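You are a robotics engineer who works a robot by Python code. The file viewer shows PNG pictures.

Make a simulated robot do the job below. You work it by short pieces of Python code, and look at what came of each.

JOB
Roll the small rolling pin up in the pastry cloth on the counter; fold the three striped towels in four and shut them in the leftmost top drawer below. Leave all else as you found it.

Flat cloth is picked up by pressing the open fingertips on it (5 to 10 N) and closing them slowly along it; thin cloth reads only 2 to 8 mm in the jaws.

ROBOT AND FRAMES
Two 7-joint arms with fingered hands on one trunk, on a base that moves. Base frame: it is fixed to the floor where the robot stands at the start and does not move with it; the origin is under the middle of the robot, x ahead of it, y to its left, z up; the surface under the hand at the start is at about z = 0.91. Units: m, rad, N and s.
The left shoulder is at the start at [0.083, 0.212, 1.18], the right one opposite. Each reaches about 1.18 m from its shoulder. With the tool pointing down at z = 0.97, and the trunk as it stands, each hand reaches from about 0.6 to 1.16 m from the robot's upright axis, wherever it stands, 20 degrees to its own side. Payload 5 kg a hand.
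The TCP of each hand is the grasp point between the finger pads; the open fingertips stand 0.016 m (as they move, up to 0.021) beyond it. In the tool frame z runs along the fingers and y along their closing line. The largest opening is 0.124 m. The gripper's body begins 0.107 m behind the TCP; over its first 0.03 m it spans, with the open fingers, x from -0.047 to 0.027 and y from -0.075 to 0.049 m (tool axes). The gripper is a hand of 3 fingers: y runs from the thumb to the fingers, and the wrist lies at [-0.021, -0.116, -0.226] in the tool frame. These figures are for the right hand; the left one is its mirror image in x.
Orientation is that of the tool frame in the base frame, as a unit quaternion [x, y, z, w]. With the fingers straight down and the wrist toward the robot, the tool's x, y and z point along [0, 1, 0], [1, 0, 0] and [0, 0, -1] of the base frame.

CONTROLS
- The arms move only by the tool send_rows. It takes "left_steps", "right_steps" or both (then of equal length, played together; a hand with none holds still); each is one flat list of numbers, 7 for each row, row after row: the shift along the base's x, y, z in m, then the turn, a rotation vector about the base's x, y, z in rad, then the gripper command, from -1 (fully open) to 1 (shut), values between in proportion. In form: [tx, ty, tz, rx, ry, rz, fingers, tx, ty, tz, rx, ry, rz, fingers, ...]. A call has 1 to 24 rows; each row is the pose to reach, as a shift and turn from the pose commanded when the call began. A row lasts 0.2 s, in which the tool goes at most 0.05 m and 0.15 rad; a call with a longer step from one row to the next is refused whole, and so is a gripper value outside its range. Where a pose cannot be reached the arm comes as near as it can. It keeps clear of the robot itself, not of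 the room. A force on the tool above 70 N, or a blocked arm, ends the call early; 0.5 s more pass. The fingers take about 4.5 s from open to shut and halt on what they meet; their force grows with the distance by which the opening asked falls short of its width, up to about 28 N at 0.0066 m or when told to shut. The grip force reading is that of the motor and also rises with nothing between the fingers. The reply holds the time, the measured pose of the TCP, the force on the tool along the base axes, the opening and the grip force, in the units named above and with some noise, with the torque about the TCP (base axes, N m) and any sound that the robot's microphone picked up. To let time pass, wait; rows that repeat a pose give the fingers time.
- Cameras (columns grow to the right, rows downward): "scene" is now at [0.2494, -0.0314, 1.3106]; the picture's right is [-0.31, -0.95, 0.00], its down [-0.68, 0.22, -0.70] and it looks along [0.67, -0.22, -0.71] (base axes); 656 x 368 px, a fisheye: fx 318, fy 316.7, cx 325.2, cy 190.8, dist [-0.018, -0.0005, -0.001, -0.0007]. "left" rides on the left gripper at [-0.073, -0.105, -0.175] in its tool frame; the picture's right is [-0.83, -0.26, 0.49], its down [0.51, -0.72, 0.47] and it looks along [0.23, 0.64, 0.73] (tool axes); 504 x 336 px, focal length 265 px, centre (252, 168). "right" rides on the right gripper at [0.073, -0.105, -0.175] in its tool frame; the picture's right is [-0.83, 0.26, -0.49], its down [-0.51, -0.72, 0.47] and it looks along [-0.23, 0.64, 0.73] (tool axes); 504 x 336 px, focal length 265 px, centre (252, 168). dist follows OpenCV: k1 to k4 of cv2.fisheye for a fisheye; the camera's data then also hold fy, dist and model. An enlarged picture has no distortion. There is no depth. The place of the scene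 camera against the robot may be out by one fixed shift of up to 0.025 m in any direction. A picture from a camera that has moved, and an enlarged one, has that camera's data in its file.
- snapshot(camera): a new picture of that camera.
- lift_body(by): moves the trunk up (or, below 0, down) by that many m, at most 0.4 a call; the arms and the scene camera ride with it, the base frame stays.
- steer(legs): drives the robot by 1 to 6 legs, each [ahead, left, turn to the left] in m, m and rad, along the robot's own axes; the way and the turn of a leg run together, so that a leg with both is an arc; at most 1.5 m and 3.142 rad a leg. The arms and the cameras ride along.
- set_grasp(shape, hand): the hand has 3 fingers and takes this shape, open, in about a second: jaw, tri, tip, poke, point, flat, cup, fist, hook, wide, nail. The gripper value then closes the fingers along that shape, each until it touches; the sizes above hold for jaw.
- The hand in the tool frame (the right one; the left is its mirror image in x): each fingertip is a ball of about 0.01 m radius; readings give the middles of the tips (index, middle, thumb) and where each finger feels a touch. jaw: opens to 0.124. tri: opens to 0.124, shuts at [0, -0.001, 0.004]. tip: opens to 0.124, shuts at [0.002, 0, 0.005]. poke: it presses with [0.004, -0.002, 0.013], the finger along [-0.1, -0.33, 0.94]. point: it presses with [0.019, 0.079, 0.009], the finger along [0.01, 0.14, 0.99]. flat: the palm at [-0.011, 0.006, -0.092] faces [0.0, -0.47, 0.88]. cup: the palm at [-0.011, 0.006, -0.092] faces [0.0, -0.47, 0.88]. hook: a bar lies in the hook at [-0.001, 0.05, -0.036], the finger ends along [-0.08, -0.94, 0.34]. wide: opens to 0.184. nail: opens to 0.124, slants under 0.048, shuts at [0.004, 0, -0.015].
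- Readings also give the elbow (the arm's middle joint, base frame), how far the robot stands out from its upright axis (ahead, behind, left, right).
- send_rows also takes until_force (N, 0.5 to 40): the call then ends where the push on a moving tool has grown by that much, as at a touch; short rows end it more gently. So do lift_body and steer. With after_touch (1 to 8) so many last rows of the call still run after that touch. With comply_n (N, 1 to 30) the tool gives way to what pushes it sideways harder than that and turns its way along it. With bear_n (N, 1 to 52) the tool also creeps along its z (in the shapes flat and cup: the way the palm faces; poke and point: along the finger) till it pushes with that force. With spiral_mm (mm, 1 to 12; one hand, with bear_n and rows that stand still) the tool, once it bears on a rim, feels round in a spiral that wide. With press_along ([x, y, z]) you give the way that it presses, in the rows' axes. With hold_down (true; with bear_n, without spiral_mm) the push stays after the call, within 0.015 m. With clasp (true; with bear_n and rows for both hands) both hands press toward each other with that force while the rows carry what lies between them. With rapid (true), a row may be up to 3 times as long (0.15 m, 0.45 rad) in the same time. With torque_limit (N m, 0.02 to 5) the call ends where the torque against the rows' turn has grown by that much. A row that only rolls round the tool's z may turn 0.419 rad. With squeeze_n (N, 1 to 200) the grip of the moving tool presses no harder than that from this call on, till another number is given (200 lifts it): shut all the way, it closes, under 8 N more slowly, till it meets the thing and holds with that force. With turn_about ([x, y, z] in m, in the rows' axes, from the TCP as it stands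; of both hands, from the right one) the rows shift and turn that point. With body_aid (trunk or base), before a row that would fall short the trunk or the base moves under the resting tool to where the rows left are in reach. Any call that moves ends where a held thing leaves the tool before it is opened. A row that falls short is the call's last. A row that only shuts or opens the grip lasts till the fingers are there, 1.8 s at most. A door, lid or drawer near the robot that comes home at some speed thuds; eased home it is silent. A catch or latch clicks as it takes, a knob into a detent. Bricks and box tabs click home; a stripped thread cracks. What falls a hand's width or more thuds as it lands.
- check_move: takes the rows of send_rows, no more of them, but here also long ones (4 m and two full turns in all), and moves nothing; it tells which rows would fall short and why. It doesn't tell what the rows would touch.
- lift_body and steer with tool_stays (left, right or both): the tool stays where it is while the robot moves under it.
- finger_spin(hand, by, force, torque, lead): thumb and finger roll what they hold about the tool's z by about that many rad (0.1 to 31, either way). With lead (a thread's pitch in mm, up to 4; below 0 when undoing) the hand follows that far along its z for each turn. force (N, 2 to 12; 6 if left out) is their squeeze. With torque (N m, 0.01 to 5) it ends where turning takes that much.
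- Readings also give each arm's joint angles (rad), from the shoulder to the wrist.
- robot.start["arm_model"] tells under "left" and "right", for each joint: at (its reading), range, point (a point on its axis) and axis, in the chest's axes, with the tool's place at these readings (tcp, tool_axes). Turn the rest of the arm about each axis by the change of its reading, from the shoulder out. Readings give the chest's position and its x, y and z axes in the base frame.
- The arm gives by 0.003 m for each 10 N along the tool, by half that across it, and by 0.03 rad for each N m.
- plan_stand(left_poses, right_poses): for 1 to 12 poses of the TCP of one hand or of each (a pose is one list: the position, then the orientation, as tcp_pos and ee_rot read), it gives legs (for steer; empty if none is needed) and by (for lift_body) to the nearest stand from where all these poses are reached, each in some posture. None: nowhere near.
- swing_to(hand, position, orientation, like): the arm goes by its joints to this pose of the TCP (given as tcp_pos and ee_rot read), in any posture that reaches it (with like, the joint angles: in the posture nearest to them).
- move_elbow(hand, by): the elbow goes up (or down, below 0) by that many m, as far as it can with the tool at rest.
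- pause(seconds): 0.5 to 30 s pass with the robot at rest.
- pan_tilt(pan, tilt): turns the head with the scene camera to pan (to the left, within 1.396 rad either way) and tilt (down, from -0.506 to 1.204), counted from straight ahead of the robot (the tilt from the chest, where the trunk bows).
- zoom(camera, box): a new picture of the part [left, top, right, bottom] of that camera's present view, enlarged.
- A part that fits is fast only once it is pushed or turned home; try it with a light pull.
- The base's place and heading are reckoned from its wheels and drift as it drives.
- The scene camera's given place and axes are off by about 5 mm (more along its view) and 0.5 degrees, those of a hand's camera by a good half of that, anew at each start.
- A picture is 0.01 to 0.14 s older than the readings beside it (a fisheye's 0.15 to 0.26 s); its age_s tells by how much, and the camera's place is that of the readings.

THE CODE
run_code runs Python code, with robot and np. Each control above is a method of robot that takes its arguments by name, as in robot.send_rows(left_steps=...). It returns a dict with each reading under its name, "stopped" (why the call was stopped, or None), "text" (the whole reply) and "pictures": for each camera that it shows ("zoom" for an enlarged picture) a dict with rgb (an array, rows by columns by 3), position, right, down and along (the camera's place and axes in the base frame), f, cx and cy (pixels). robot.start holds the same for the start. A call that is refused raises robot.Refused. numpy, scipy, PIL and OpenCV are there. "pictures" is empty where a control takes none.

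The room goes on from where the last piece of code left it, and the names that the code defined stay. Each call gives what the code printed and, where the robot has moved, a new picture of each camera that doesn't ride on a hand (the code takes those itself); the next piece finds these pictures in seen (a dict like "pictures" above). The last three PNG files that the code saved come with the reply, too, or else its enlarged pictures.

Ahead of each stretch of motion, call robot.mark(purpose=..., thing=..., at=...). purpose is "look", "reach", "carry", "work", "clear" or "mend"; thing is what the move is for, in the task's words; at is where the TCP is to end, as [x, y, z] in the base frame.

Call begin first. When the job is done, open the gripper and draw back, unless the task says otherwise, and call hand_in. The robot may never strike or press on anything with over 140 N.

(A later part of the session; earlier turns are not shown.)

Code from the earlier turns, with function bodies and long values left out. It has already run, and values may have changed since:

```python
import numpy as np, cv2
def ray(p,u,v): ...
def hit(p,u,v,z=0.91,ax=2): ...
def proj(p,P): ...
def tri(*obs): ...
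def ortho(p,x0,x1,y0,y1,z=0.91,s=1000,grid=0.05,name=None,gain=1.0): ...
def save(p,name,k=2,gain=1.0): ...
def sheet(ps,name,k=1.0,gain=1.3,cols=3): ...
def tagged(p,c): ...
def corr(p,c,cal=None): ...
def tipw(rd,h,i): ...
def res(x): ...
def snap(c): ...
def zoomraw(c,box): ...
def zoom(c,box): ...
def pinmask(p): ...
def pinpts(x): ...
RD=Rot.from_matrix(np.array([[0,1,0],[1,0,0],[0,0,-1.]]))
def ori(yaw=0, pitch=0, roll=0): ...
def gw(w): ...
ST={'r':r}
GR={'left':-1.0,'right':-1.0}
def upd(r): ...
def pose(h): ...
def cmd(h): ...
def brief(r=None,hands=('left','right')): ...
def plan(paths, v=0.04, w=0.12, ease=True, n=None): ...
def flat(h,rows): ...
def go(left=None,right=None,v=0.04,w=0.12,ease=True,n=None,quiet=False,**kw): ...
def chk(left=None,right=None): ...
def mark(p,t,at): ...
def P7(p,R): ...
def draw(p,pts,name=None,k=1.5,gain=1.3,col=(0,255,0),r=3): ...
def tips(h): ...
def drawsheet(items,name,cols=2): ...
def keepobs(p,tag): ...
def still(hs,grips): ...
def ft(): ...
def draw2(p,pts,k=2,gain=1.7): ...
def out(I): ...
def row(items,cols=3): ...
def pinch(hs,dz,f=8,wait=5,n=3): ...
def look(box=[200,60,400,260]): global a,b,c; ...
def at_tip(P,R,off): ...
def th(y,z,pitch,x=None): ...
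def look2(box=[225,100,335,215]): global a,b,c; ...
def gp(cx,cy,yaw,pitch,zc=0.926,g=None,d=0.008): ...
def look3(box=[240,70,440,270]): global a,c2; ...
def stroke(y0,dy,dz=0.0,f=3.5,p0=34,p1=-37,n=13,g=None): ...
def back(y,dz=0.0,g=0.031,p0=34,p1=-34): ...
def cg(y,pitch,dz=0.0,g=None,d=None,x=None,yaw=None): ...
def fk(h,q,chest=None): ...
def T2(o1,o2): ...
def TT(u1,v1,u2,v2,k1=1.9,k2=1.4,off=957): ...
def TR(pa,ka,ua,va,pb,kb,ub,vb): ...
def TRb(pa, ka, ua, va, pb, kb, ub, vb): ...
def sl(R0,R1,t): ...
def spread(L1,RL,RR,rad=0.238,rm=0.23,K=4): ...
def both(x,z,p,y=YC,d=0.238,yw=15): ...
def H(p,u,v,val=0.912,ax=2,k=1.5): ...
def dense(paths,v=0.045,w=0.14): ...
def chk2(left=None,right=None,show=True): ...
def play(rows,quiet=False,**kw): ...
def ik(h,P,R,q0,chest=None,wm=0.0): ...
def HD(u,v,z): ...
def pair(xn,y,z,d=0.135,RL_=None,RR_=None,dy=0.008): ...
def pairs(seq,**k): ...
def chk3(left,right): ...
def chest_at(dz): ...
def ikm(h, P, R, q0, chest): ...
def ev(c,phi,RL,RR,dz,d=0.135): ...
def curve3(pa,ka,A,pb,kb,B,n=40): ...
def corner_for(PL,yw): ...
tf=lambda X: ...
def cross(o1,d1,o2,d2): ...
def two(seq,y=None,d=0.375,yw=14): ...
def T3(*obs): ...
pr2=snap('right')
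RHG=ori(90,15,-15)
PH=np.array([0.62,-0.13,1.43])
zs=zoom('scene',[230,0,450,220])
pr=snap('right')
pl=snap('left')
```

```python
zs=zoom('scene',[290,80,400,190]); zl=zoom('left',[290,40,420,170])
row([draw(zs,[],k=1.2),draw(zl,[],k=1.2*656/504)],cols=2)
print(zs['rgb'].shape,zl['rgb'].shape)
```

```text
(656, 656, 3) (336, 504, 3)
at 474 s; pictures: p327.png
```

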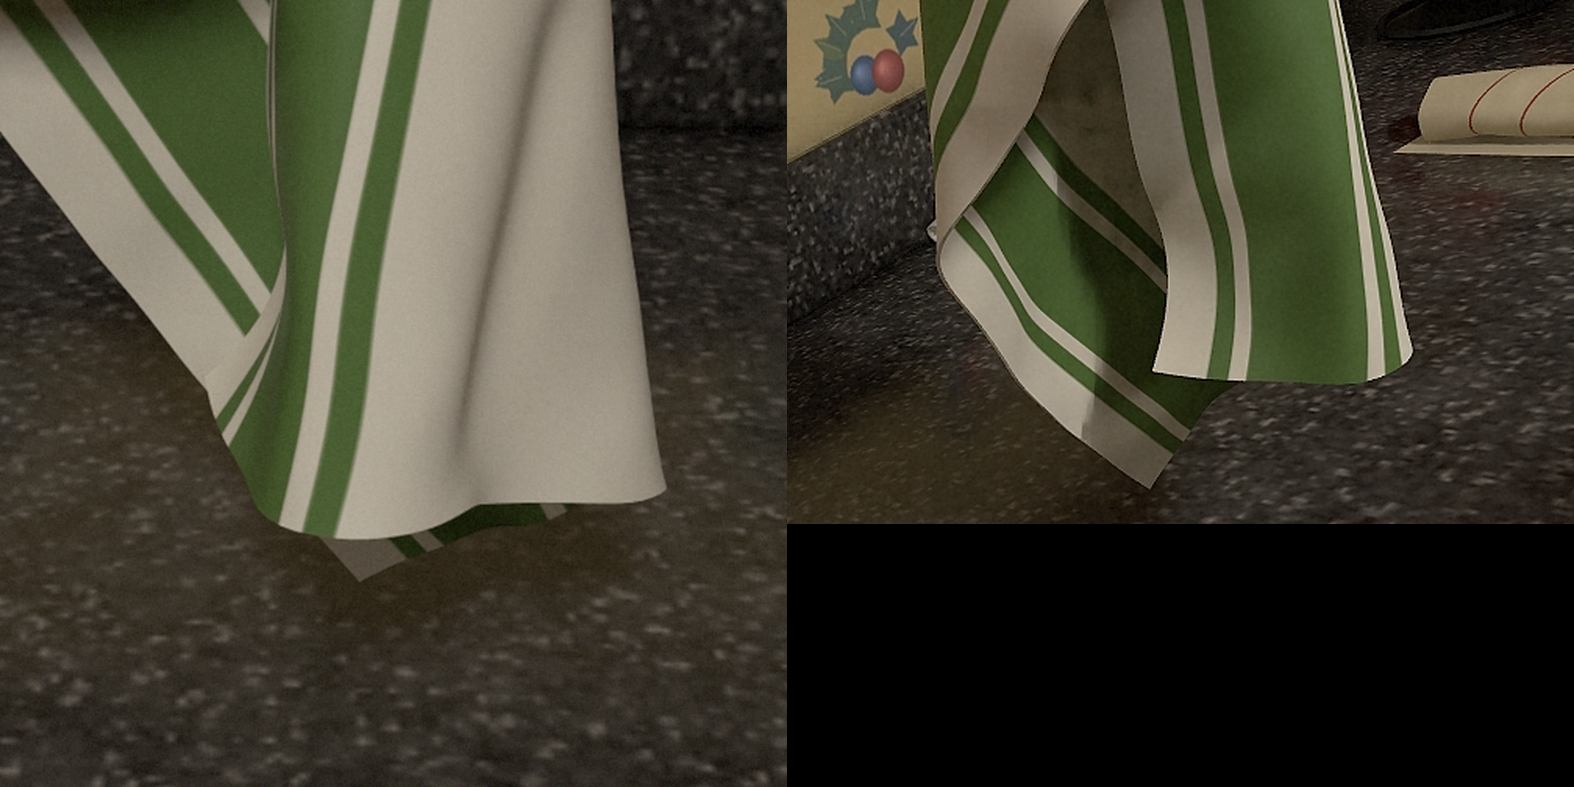

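```python
ka=1.2; kb=1.2*656/504; o=787
print('K2',TR(zs,ka,204,382,zl,kb,1153-o,371))
print('stripe thin hem',TR(zs,ka,217,420,zl,kb,1210-o,378))
print('stripe thin hem2',TR(zs,ka,229,445,zl,kb,1248-o,380))
print('wide stripe far',TR(zs,ka,279,524,zl,kb,1368-o,382))
print('thin2',TR(zs,ka,303,534,zl,kb,1385-o,377),TR(zs,ka,335,539,zl,kb,1401-o,370))
print('diag',TR(zs,ka,360,581,zl,kb,1151-o,489))
c=curve3(zl,kb,[(1153-o,371),(1162-o,330),(1167-o,290),(1165-o,240),(1150-o,190),(1133-o,130),(1120-o,70)],zs,ka,[(204,382),(240,340),(272,292),(283,250),(275,190),(268,120),(268,60),(272,0)])
print(c)
```

```text
K2 (array([ 0.6245, -0.1003,  1.0251]), array([0.0009, 0.0009]))
stripe thin hem (array([ 0.6061, -0.1032,  1.0245]), array([0.0004, 0.0004]))
stripe thin hem2 (array([ 0.5951, -0.1058,  1.0243]), array([0.0003, 0.0003]))
wide stripe far (array([ 0.5651, -0.1162,  1.0226]), array([0.0005, 0.0005]))
thin2 (array([ 0.5633, -0.1211,  1.0216]), array([0.0007, 0.0007])) (array([ 0.5627, -0.1277,  1.0205]), array([0.0005, 0.0005]))
diag (array([ 0.6768, -0.142 ,  0.9391]), array([0.0008, 0.0008]))
(366, 371) [ 0.626  -0.1016  1.0252] [0.0001 0.0001]
(375, 330) [ 0.6262 -0.1092  1.0354] [0.0003 0.0003]
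(380, 290) [ 0.627  -0.1154  1.0459] [0.0005 0.0005]
(378, 240) [ 0.6253 -0.1164  1.0628] [0.0001 0.0001]
(363, 190) [ 0.6256 -0.1144  1.0792] [0.0005 0.0005]
(346, 130) [ 0.6271 -0.1136  1.0982] [0.0002 0.0002]
(333, 70) [ 0.6274 -0.1142  1.1122] [0.0035 0.0035]
[(array([ 0.626 , -0.1016,  1.0252]), array([0.0001, 0.0001])), (array([ 0.6262, -0.1092,  1.0354]), array([0.0003, 0.0003])), (array([ 0.627 , -0.1154,  1.0459]), array([0.0005, 0.0005])), (array([ 0.6253, -0.1164,  1.0628]), array([0.0001, 0.0001])), (array([ 0.6256, -0.1144,  1.0792]), array([0.0005, 0.0005])), (array([ 0.6271, -0.1136,  1.0982]), array([0.0002, 0.0002])), (array([ 0.6274, -0.1142,  1.1122]), array([0.0035, 0.0035]))]
at 474 s; pictures: none, as the robot has not moved
```

```python
print('hem',TR(zs,ka,407,560,zl,kb,1173-o,455),TR(zs,ka,442,546,zl,kb,1188-o,438))
c=curve3(zl,kb,[(1151-o,489),(1120-o,467),(1085-o,440),(1020-o,385),(980-o,332)],zs,ka,[(360,581),(320,540),(204,385),(100,255),(0,130)])
K3=np.array([0.6768,-0.142,0.9391])
for dz in (0.10,0.12):
  for P,Rr in [((0.62,-0.10,1.43+dz),RHG)]:
    chk2(right=[(P,Rr,None)])
for yaw in (-20,0,15):
  for roll in (-80,-95,-105):
    print(yaw,roll,end=' '); Rr=ori(yaw,0,roll); P=K3+[0,0.03,0.13]
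    chk2(left=[(P-Rr.apply([0,0,0.08]),Rr,None),(P,Rr,None)])
```

```text
hem (array([ 0.6733, -0.1541,  0.9485]), array([0.0013, 0.0013])) (array([ 0.6725, -0.1629,  0.9525]), array([0.0004, 0.0004]))
(364, 489) [ 0.6737 -0.1386  0.9432] [0.0003 0.0003]
(333, 467) [ 0.6736 -0.1252  0.9613] [0.0005 0.0005]
(298, 440) [ 0.6733 -0.111   0.9824] [0.0005 0.0005]
(233, 385) [ 0.6683 -0.0838  1.0228] [0. 0.]
(193, 332) [ 0.6583 -0.0656  1.0536] [0.0004 0.0004]
3 rows: right hand would fall short: row 1, 2, 3 (row 1: joint 2 at its end (1 is at the shoulder); short by 0.01 m and 0.0 rad; another posture of the arm reaches the last pose; with body_aid the robot looks
3 rows: right hand would fall short: row 1, 2, 3 (row 1: joint 2 at its end (1 is at the shoulder); short by 0.016 m and 0.0 rad; another posture of the arm reaches the last pose; with body_aid the robot look
-20 -80 11 rows: every row is in reach
-20 -95 13 rows: every row is in reach
-20 -105 15 rows: every row is in reach
0 -80 11 rows: every row is in reach
0 -95 13 rows: every row is in reach
0 -105 15 rows: every row is in reach
15 -80 12 rows: every row is in reach
15 -95 13 rows: every row is in reach
15 -105 15 rows: every row is in reach
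at 478 s; pictures: scene
```

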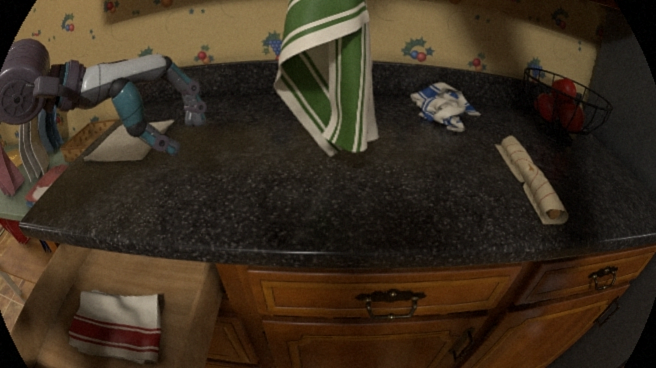

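```python
for P,Rr in [((0.61,-0.14,1.55),RHG),((0.61,-0.14,1.55),ori(90,25,-15)),((0.61,-0.13,1.55),ori(85,25,-20)),((0.61,-0.12,1.55),ori(90,25,-25)),((0.60,-0.13,1.55),ori(90,15,-30))]:
    print(P,np.round((Rr*RD.inv()).as_euler('ZYX',degrees=True)),end=' ')
    chk2(right=[(P,Rr,None)])
zs=zoom('scene',[230,0,450,220]); pl=snap('left')
row([draw(zs,[],k=1.1),draw(pl,[])],cols=2)
```

```text
(0.61, -0.14, 1.55) [ 90. -15. -15.] 3 rows: right hand would fall short: row 2, 3 (row 2: joint 2 at its end (1 is at the shoulder); short by 0.04 m and 0.0 rad; another posture of the arm reaches the last pose; with body_aid the robot looks fo
(0.61, -0.14, 1.55) [ 90. -25. -15.] 3 rows: right hand would fall short: row 3 (row 3: joint 2 at its end (1 is at the shoulder); short by 0.03 m and 0.035 rad; another posture of the arm reaches the last pose; with body_aid the robot looks for
(0.61, -0.13, 1.55) [ 85. -25. -20.] 3 rows: every row is in reach
(0.61, -0.12, 1.55) [ 90. -25. -25.] 3 rows: every row is in reach
(0.6, -0.13, 1.55) [ 90. -15. -30.] 3 rows: every row is in reach
at 481 s; pictures: scene, p328.png
```

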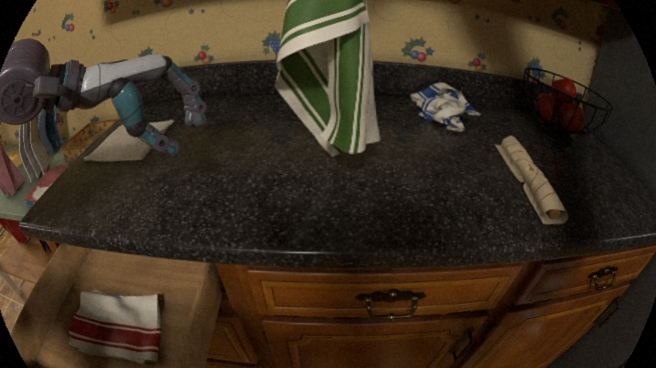

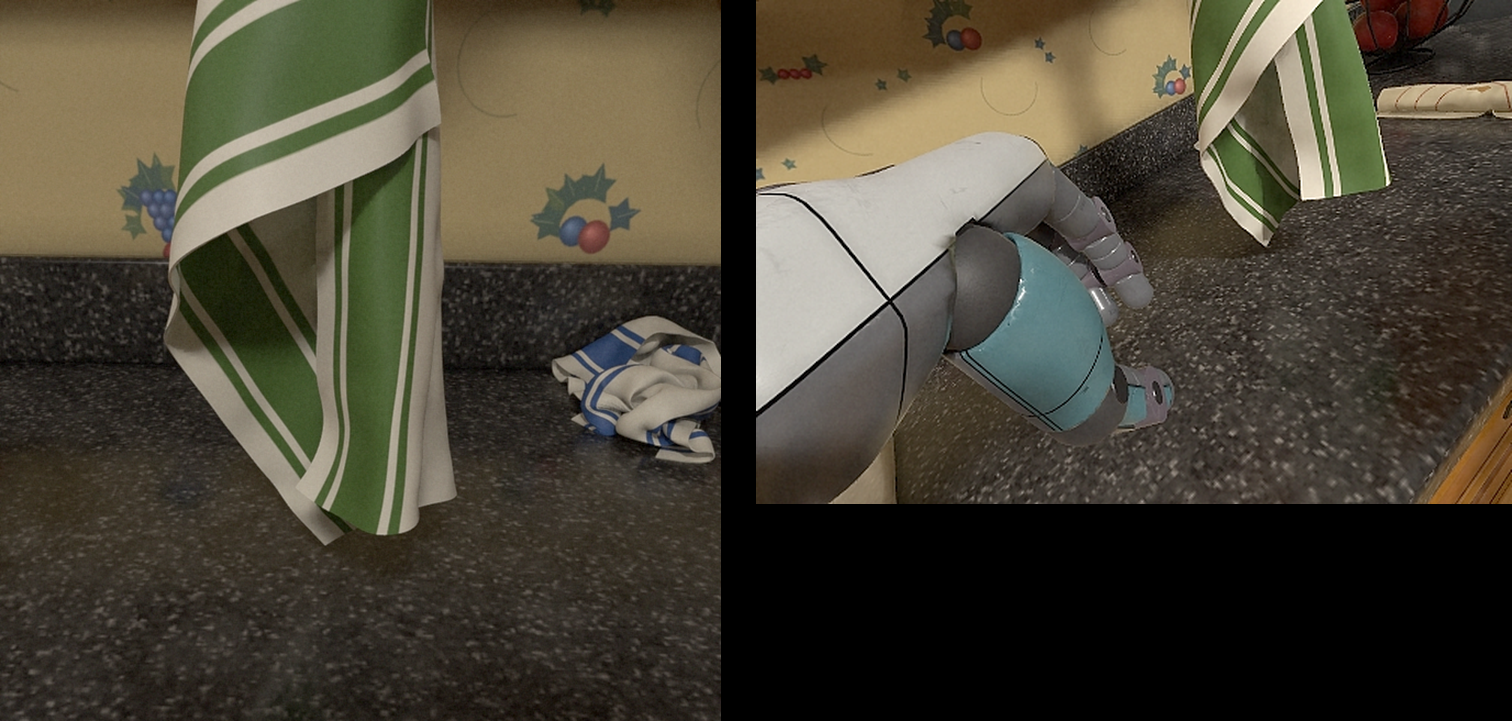

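```python
RHG=ori(90,18,-30); PH=np.array([0.60,-0.13,1.55])
RL=ori(0,0,-95); PL=np.array([0.645,-0.035,1.065])
Lw=[(PL,RL,gw(0.034))]; Rw=[(PH,RHG,None)]
if chk3(Lw,Rw):
    mark('reach','green striped towel',PL)
    r=go(left=Lw,right=Rw,v=0.035)
    robot.pause(seconds=2)
    zs=zoom('scene',[230,0,450,220]); pl=snap('left')
    row([draw(zs,tips('left'),k=1.1),draw(pl,tips('left'))],cols=2)
```

```text
11 [('left', '10, 11 ', 'joint 1 at its end (1 is at the shoulder)')]
at 484 s; pictures: scene
```

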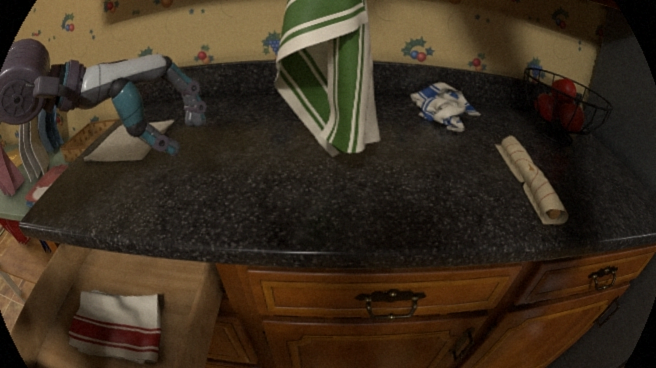

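```python
Kp=np.array([0.655,-0.15,1.075])
for yaw,pit,roll in [(0,0,-80),(0,0,-88),(10,0,-90),(20,0,-90),(-15,0,-90),(0,15,-90),(0,-15,-90),(10,0,-100)]:
    Rr=ori(yaw,pit,roll); print((yaw,pit,roll),end=' ')
    chk3([(Kp-Rr.apply([0,0,0.10]),Rr,None),(Kp,Rr,None)],[(PH,RHG,None),(PH,RHG,None)])
```

```text
(0, 0, -80) 12 OK
(0, 0, -88) 13 OK
(10, 0, -90) 13 OK
(20, 0, -90) 14 [('left', '12, 13, 14 ', 'joint 1, 7 at its end (1 is at the shoulder)')]
(-15, 0, -90) 13 OK
(0, 15, -90) 12 OK
(0, -15, -90) 14 OK
(10, 0, -100) 14 OK
at 488 s; pictures: scene
```

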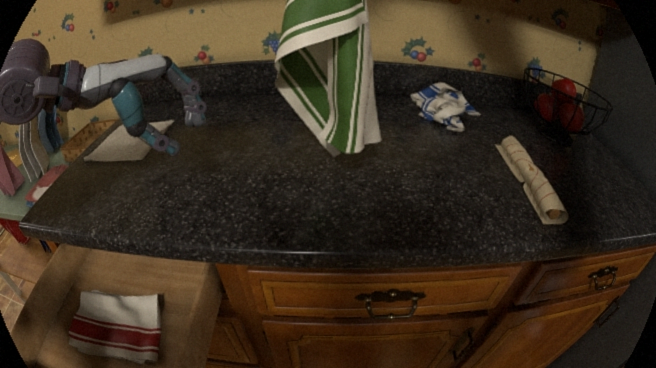

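```python
RL=ori(0,5,-88); PL=np.array([0.655,-0.04,1.075])
Lw=[(PL,RL,gw(0.034))]; Rw=[(PH,RHG,None)]
if chk3(Lw,Rw):
    mark('reach','green striped towel',PL)
    r=go(left=Lw,right=Rw,v=0.035)
    r=upd(robot.pause(seconds=2))
    zs=zoom('scene',[230,0,450,220]); pl=snap('left')
    row([draw(zs,tips('left'),k=1.1),draw(pl,tips('left'))],cols=2)
```

```text
10 OK
t 491.5 stopped: None
  left [ 0.6508 -0.0347  1.0741] ypr [ -0.4   6.5 -84.8] F [-0.3, 0.1, -0.7] w 0.0338 ff 0.1 elb [0.2421, 0.5229, 1.0638]
  right [ 0.5991 -0.1294  1.5507] ypr [ 90.1  18.1 -29.9] F [-0.3, 0.2, -0.2] w 0.0 ff 28.0 elb [0.287, -0.55, 1.414]
   > left hand out of reach, approached as far as the arm can: row 13 (row 13: joint 1 at its end (1 is at the shoulder); short by 0.007 m and 0.052 rad)
   > left joints allow a turn about the tool's z of: [0.0, -2.793]
   > right joints allow a turn about the tool's z of: [1.571, 0.0]
at 494 s; pictures: scene, p329.png
```

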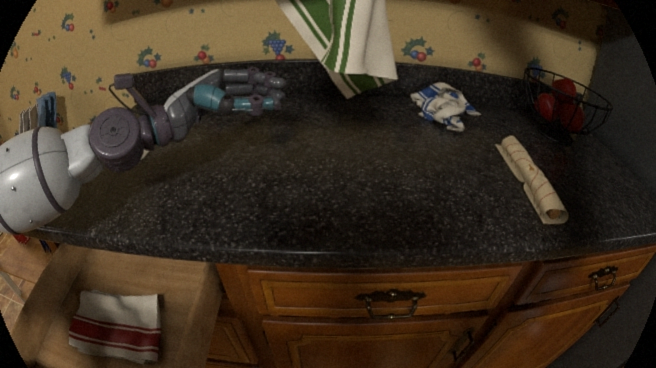

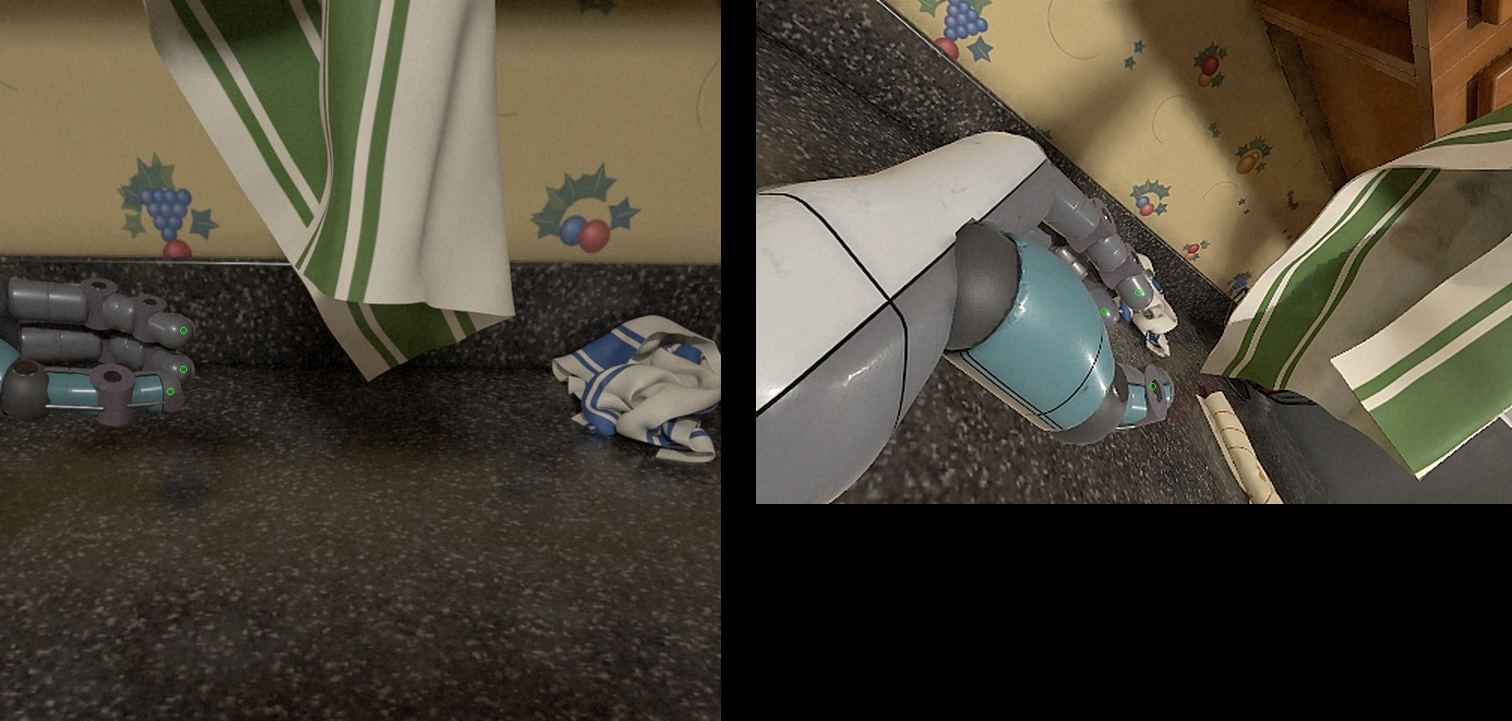

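```python
zs=zoom('scene',[300,40,400,140]); zl=zoom('left',[250,180,400,300])
row([draw(zs,tips('left'),k=1.1),draw(zl,tips('left'),k=1.5)],cols=2)
print(zs['rgb'].shape,zl['rgb'].shape, ST['r']['left_joint angles'])
```

```text
(656, 656, 3) (336, 504, 3) [-1.161, 2.035, 1.707, 2.039, 2.241, -0.005, 0.656]
at 496 s; pictures: p330.png
```

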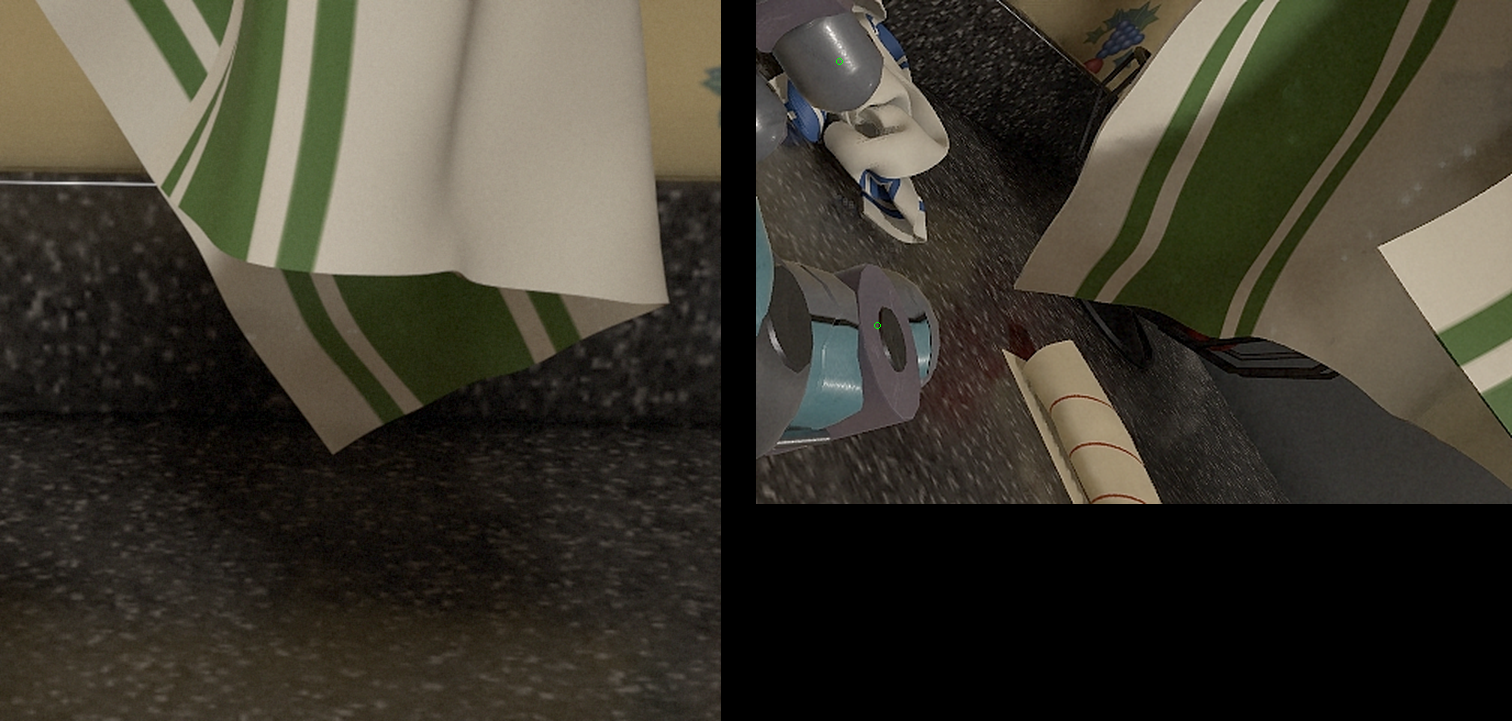

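```python
o=756
K3,res=TR(zs,1.1,332,454,zl,1.5,1015-o,289); print(K3,res)
print('hem',TR(zs,1.1,385,424,zl,1.5,1078-o,295),TR(zs,1.1,420,407,zl,1.5,1113-o,303),TR(zs,1.1,534,364,zl,1.5,1221-o,338))
c=curve3(zl,1.5,[(1015-o,289),(1042-o,238),(1080-o,175),(1100-o,132),(1150-o,58)],zs,1.1,[(332,454),(280,385),(235,318),(190,235),(150,170),(100,95),(35,0)])
import time
ims=[]
for i in range(4):
    z=zoom('scene',[300,40,400,140]); ims.append(draw(z,[K3],k=0.55)); time.sleep(0.3)
row(ims,cols=4)
```

```text
[ 0.6613 -0.1462  1.0618] [0.0003 0.0003]
hem (array([ 0.6548, -0.1581,  1.0725]), array([0.0009, 0.0009])) (array([ 0.6506, -0.1657,  1.0781]), array([0.0007, 0.0007])) (array([ 0.6348, -0.1889,  1.0938]), array([0.0005, 0.0005]))
(259, 289) [ 0.6613 -0.1462  1.0618] [0.0003 0.0003]
(286, 238) [ 0.6617 -0.1309  1.0802] [0.0005 0.0005]
(324, 175) [ 0.663  -0.1179  1.0996] [0.0002 0.0002]
(344, 132) [ 0.6657 -0.1115  1.1103] [0.0001 0.0001]
(394, 58) [ 0.6659 -0.0979  1.1312] [0.0003 0.0003]
at 496 s; pictures: p331.png
```

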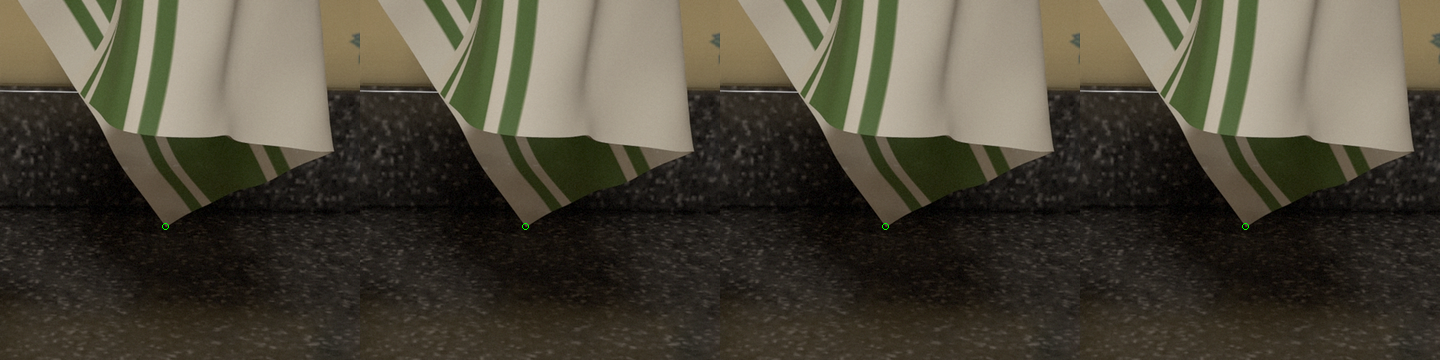

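```python
PK=np.array([0.655,-0.146,1.088])
for yaw,pit,roll in [(0,5,-85),(-15,5,-90),(-15,5,-100),(-15,15,-100),(-25,10,-100),(0,15,-100),(-10,0,-95)]:
    Rr=ori(yaw,pit,roll); print((yaw,pit,roll),np.round(Rr.apply([0,0,1]),2),np.round(Rr.apply([0,1,0]),2),'wrist',np.round(PK+Rr.apply([0.021,-0.116,-0.226]),3),end=' ')
    rows=plan({'left':[(PK-Rr.apply([0,0,0.05]),Rr,None),(PK,Rr,None)]},0.02,0.08)
    t=robot.check_move(left_steps=flat('left',rows['left']))['text']; print(len(rows['left']),t[:150])
```

```text
(0, 5, -85) [ 0.01 -1.   -0.09] [ 1.   -0.    0.09] wrist [0.54  0.081 1.077] 7 every row is in reach
left fingertips at the last pose, as now bent (base frame): [[0.68, -0.152, 1.099], [0.683, -0.149, 1.074], [0.627, -0.15, 1.085
(-15, 5, -90) [-0.26 -0.97 -0.  ] [ 0.96 -0.26  0.09] wrist [0.604 0.102 1.057] 7 every row is in reach
left fingertips at the last pose, as now bent (base frame): [[0.678, -0.157, 1.099], [0.681, -0.158, 1.074], [0.627, -0.143, 1.0
(-15, 5, -100) [-0.27 -0.95  0.17] [ 0.96 -0.26  0.09] wrist [0.605 0.094 1.018] 9 every row is in reach
left fingertips at the last pose, as now bent (base frame): [[0.678, -0.156, 1.1], [0.68, -0.161, 1.076], [0.627, -0.142, 1.086]
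(-15, 15, -100) [-0.3  -0.94  0.17] [ 0.93 -0.25  0.26] wrist [0.618 0.09  1.   ] 10 every row is in reach
left fingertips at the last pose, as now bent (base frame): [[0.676, -0.155, 1.104], [0.682, -0.161, 1.081], [0.628, -0.143, 1.0
(-25, 10, -100) [-0.44 -0.88  0.17] [ 0.89 -0.42  0.17] wrist [0.653 0.096 1.009] 11 every row is in reach
left fingertips at the last pose, as now bent (base frame): [[0.675, -0.159, 1.102], [0.678, -0.165, 1.078], [0.628, -0.138, 1.0
(0, 15, -100) [-0.04 -0.98  0.17] [0.97 0.   0.26] wrist [0.558 0.073 1.   ] 8 every row is in reach
left fingertips at the last pose, as now bent (base frame): [[0.678, -0.149, 1.104], [0.685, -0.154, 1.081], [0.628, -0.15, 1.08
(-10, 0, -95) [-0.17 -0.98  0.09] [ 0.98 -0.17  0.  ] wrist [0.58  0.094 1.047] 7 every row is in reach
left fingertips at the last pose, as now bent (base frame): [[0.68, -0.155, 1.097], [0.681, -0.157, 1.073], [0.627, -0.145, 1.08
at 496 s; pictures: scene
```

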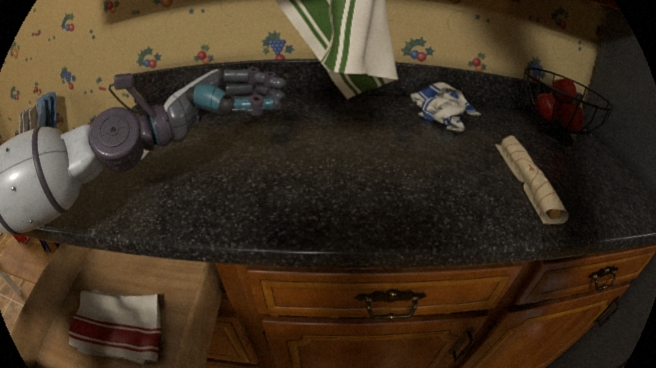

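```python
RL=ori(-15,0,-100)
mark('reach','green striped towel',PK)
r=go(left=[(PK-RL.apply([0,0,0.05])+[-0.004,0,0.006],RL,None),(PK,RL,None)],v=0.02,w=0.08)
print(r['right_tcp_pos'])
zs=zoom('scene',[280,30,400,150]); zl=zoom('left',[200,160,350,290])
row([draw(zs,tips('left')+[PK],k=1.1),draw(zl,tips('left')+[PK],k=1.5)],cols=2)
```

```text
t 501.3 stopped: None
  left [ 0.6559 -0.1482  1.0928] ypr [-13.9  -4.  -93.5] F [0.0, 0.7, 6.0] w 0.0338 ff 0.1 elb [0.3311, 0.453, 1.0559]
   > left joints allow a turn about the tool's z of: [1.396, -0.524]
[0.5989, -0.1306, 1.5508]
at 502 s; pictures: scene, p332.png
```

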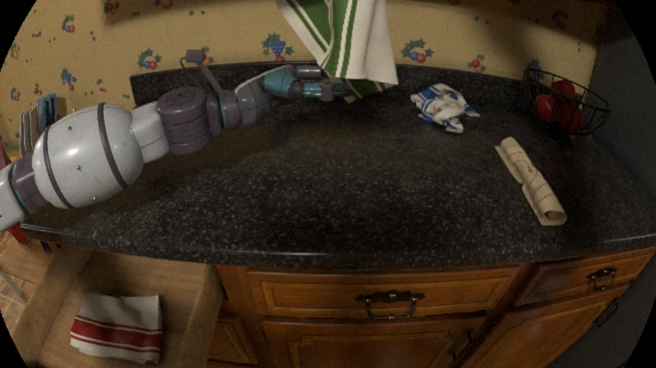

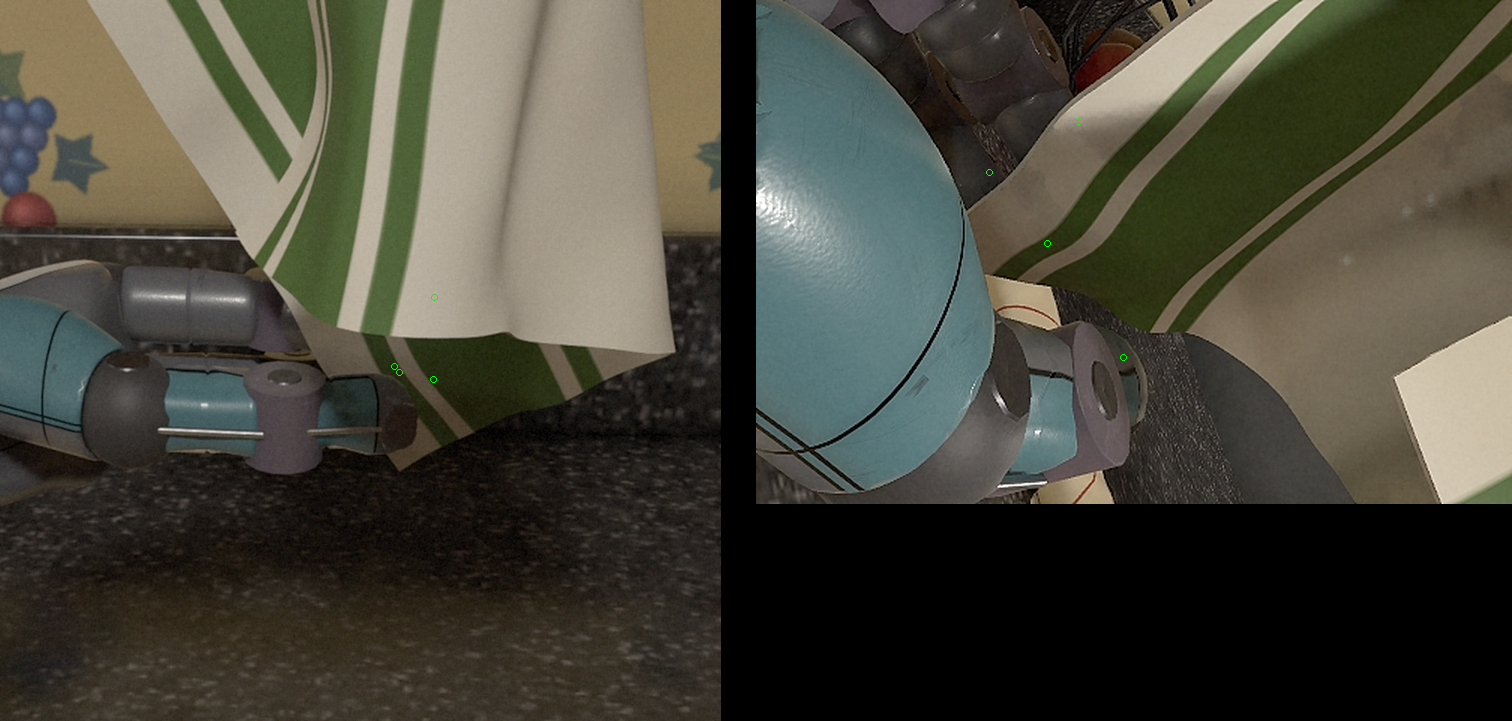

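```python
print(ST['r']['text'])
RL=ori(-14,-4,-85); PK2=np.array([0.655,-0.144,1.087])
mark('mend','green striped towel',PK2)
r=go(left=[(PK2,RL,None)],v=0.02,w=0.08)
print(r['text'])
zs=zoom('scene',[280,30,400,150]); zl=zoom('left',[200,160,350,290])
row([draw(zs,tips('left')+[PK2],k=1.1),draw(zl,tips('left')+[PK2],k=1.5)],cols=2)
```

```text
time: 501.3
left_tcp_pos: [0.6559, -0.1482, 1.0928]
left_ee_rot: [-0.524, -0.442, 0.588, -0.43]
left_force: [0.0, 0.7, 6.0]
left_moment: [0.54, -0.15, 0.0]
left_gripper_width: 0.0338
left_finger_force: 0.1
left_shape: jaw
left_fingertips: [[-0.0085, 0.0265, 0.0049], [0.0155, 0.0269, 0.0051], [-0.0004, -0.0273, 0.0037]]
left_joint angles: [-1.15, 2.274, 1.705, 1.894, 2.883, -0.155, 0.236]
left_elbow: [0.3311, 0.453, 1.0559]
right_tcp_pos: [0.5989, -0.1306, 1.5508]
right_ee_rot: [0.039, 0.954, 0.153, 0.254]
right_force: [-0.2, 0.2, 0.7]
right_moment: [-0.08, 0.07, -0.03]
right_gripper_width: 0.0
right_finger_force: 27.9
right_shape: jaw
right_fingertips: [[0.0082, 0.0038, 0.0052], [-0.0164, 0.0032, 0.005], [0.0001, -0.0089, 0.004]]
right_joint angles: [-0.157, 2.541, 1.682, 1.281, 2.32, -1.185, -0.703]
right_elbow: [0.288, -0.5529, 1.4159]
left joints allow a turn about the tool's z of: [1.396, -0.524]
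trunk travel left (down, up): [-0.298, 0.266]
robot x, y, heading: [-0.086, -0.0984, 0.005]
stands out: [0.83, 0.29, 0.64, 0.54]
chest position: [-0.0147, -0.1024, 1.1248]
chest axes: [[0.8211, 0.0038, -0.5707], [-0.0042, 1.0, 0.0006], [0.5707, 0.0019, 0.8212]]
head pan, tilt: [0.0, 0.648]
t 503.2 stopped: None
  left [ 0.6537 -0.142   1.0825] ypr [-15.7  -0.1 -91.2] F [-0.2, 0.0, -0.7] w 0.0338 ff 0.1 elb [0.33, 0.4539, 1.0412]
   > left joints allow a turn about the tool's z of: [0.0, -2.094]
time: 503.2
left_tcp_pos: [0.6537, -0.142, 1.0825]
left_ee_rot: [-0.557, -0.423, 0.57, -0.431]
left_force: [-0.2, 0.0, -0.7]
left_moment: [-0.15, -0.01, 0.02]
left_gripper_width: 0.0338
left_finger_force: 0.1
left_shape: jaw
left_fingertips: [[-0.0085, 0.0265, 0.0049], [0.0155, 0.0269, 0.0051], [-0.0004, -0.0273, 0.0037]]
left_joint angles: [-1.175, 2.272, 1.742, 1.874, 2.885, -0.216, 0.148]
left_elbow: [0.33, 0.4539, 1.0412]
right_tcp_pos: [0.5993, -0.1296, 1.5502]
right_ee_rot: [0.04, 0.954, 0.152, 0.255]
right_force: [-0.6, 0.2, -0.2]
right_moment: [-0.04, -0.03, -0.08]
right_gripper_width: 0.0
right_finger_force: 27.9
right_shape: jaw
right_fingertips: [[0.0082, 0.0038, 0.0052], [-0.0164, 0.0032, 0.005], [0.0001, -0.0089, 0.004]]
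right_joint angles: [-0.133, 2.548, 1.662, 1.265, 2.34, -1.187, -0.714]
right_elbow: [0.285, -0.5499, 1.4152]
left joints allow a turn about the tool's z of: [0.0, -2.094]
trunk travel left (down, up): [-0.297, 0.267]
robot x, y, heading: [-0.086, -0.0985, 0.005]
stands out: [0.83, 0.29, 0.64, 0.53]
chest position: [-0.0136, -0.1017, 1.1188]
chest axes: [[0.818, 0.0034, -0.5752], [-0.0042, 1.0, 0.0], [0.5752, 0.0024, 0.818]]
head pan, tilt: [0.0, 0.648]
at 503 s; pictures: scene, p333.png
```

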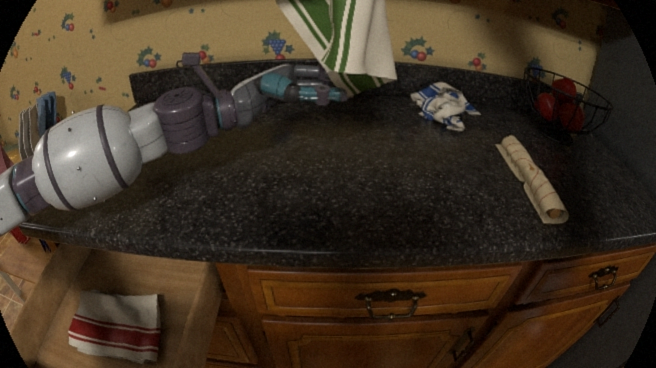

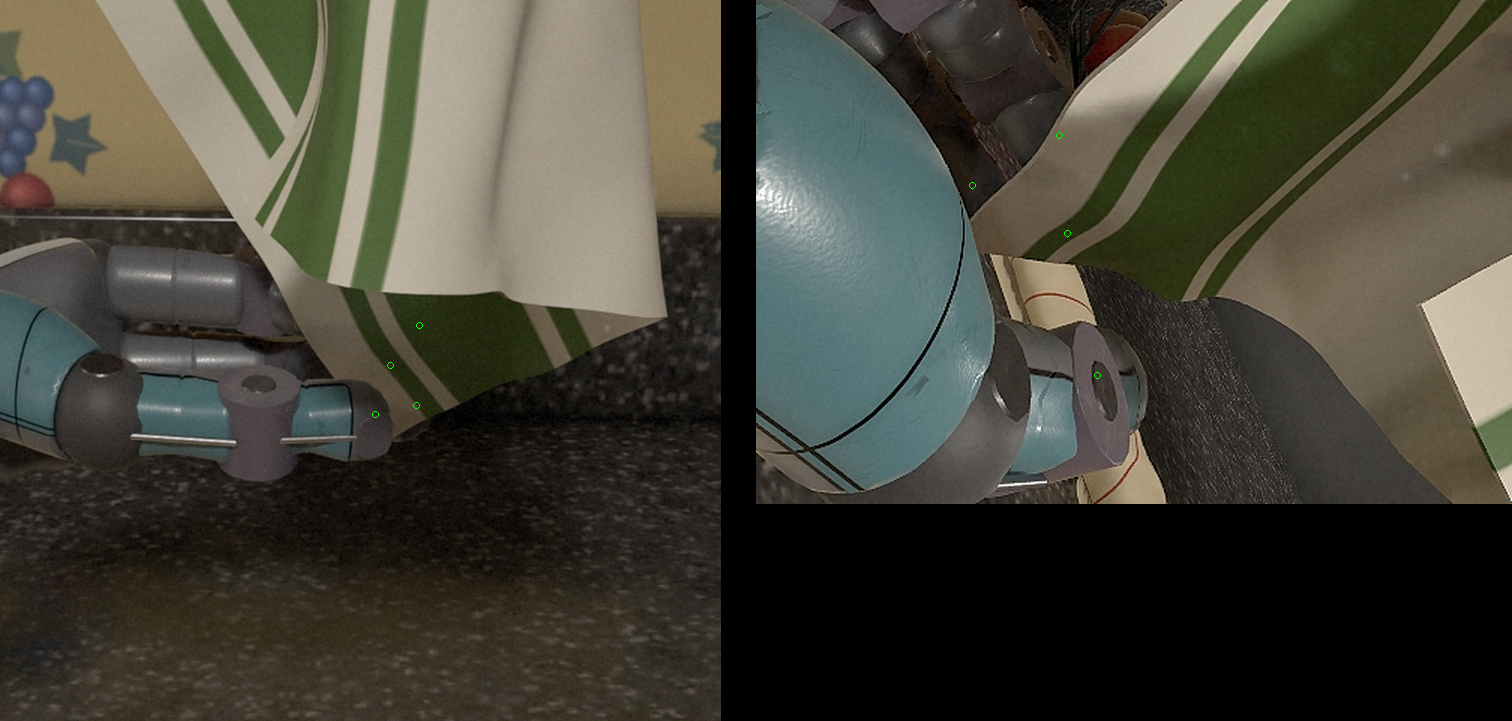

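```python
p,R=cmd('left'); q=np.array([0.654,-0.145,1.088])
mark('reach','green striped towel',q)
r=play({'left':[(q,R,GR['left']),(q,R,1.0),(q,R,1.0),(q,R,1.0)]})
zs=zoom('scene',[280,30,400,150]); zl=zoom('left',[200,160,350,290])
row([draw(zs,tips('left'),k=1.1),draw(zl,tips('left'),k=1.5)],cols=2)
```

```text
t 506.2 stopped: None
  left [ 0.6542 -0.145   1.088 ] ypr [-15.7  -0.1 -91.5] F [-0.1, -0.1, -0.7] w 0.0 ff 27.9 elb [0.332, 0.453, 1.045]
   > left joints allow a turn about the tool's z of: [0.0, -2.094]
at 506 s; pictures: scene, p334.png
```

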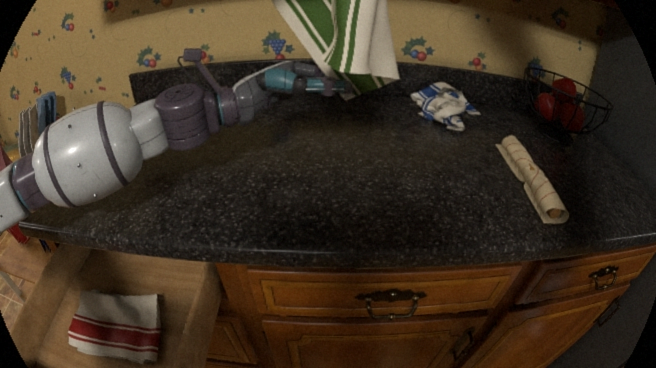

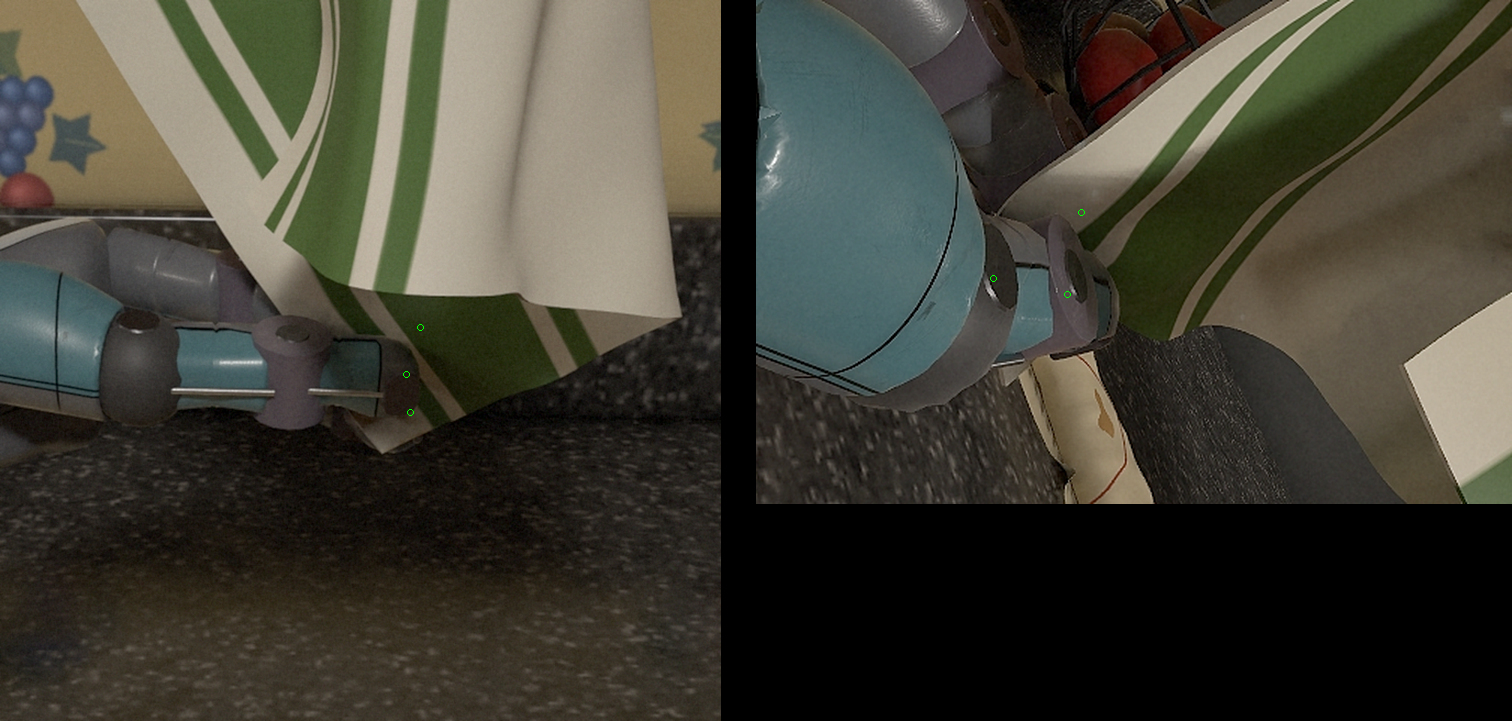

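```python
RL0=cmd('left')[1]; RR0=cmd('right')[1]
for RL1,RR1 in [(ori(-10,15,10),ori(20,0,65)),(ori(-20,20,15),ori(30,5,55)),(ori(-10,25,0),ori(30,5,55))]:
    Lw=[((0.635,-0.02,1.16),sl(RL0,RL1,0.25),None),((0.615,0.05,1.29),sl(RL0,RL1,0.55),None),((0.59,0.02,1.40),sl(RL0,RL1,0.85),None),((0.58,-0.03,1.45),RL1,None)]
    Rw=[((0.595,-0.24,1.49),sl(RR0,RR1,0.2),None),((0.59,-0.33,1.34),sl(RR0,RR1,0.5),None),((0.585,-0.30,1.18),sl(RR0,RR1,0.8),None),((0.58,-0.21,1.08),RR1,None)]
    print([round(float(np.linalg.norm(np.array(a[0])-b[0])),3) for a,b in zip(Lw,Rw)]); chk3(Lw,Rw)
```

```text
[0.399, 0.384, 0.388, 0.411]
15 OK
[0.399, 0.384, 0.388, 0.411]
15 OK
[0.399, 0.384, 0.388, 0.411]
15 OK
at 510 s; pictures: scene
```

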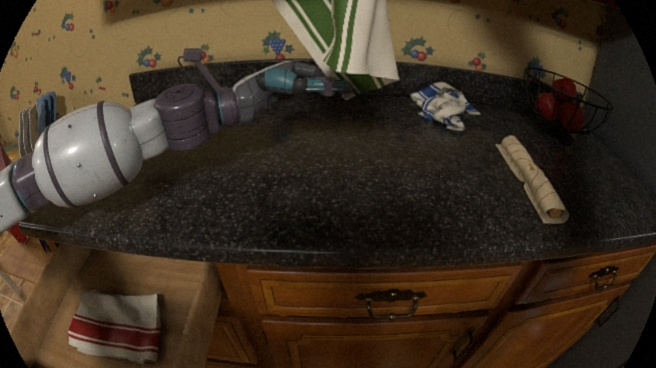

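```python
def chkx(paths,v=0.04,w=0.12):
    rows=plan(paths,v,w); N=len(next(iter(rows.values()))); idx=np.unique(np.round(np.linspace(0,N-1,min(N,24))).astype(int))
    t=robot.check_move(**{h+'_steps':flat(h,[rr[i] for i in idx]) for h,rr in rows.items()})['text']
    import re
    ok='every row' in t
    print(N,'OK' if ok else re.findall(r'(left|right) hand would fall short: row ([\d, ]+)\(row \d+: ([^;]*;[^;]*);',t)); return ok
RL1,RR1=ori(-20,20,15),ori(30,5,55)
Lw=[((0.635,-0.02,1.16),sl(RL0,RL1,0.25),None),((0.615,0.05,1.29),sl(RL0,RL1,0.55),None),((0.59,0.02,1.40),sl(RL0,RL1,0.85),None),((0.58,-0.03,1.45),RL1,None)]
Rw=[((0.595,-0.24,1.49),sl(RR0,RR1,0.2),None),((0.59,-0.33,1.34),sl(RR0,RR1,0.5),None),((0.585,-0.30,1.18),sl(RR0,RR1,0.8),None),((0.58,-0.19,1.06),RR1,None)]
if chkx(dict(left=Lw,right=Rw),v=0.032):
    mark('carry','green striped towel',Lw[-1][0])
    r=go(left=Lw,right=Rw,v=0.032)
    zs=zoom('scene',[200,0,450,220]); pr=snap('right'); pl=snap('left')
    out(draw(zs,[],k=1.3)); row([draw(pl,[]),draw(pr,[])],cols=2)
```

```text
24 OK
t 518.1 stopped: None
  left [ 0.5808 -0.0294  1.4497] ypr [-20.3  19.9  14.8] F [-0.2, 0.5, -1.1] w 0.0 ff 27.9 elb [0.1719, 0.3571, 1.4808]
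  right [ 0.58   -0.19    1.0599] ypr [30.3  4.7 54.8] F [0.0, 0.2, 0.2] w 0.0 ff 28.3 elb [0.2449, -0.7221, 1.1809]
   > left joints allow a turn about the tool's z of: [1.222, -0.349]
   > right joints allow a turn about the tool's z of: [2.967, -0.698]
at 518 s; pictures: scene, p335.png, p336.png
```

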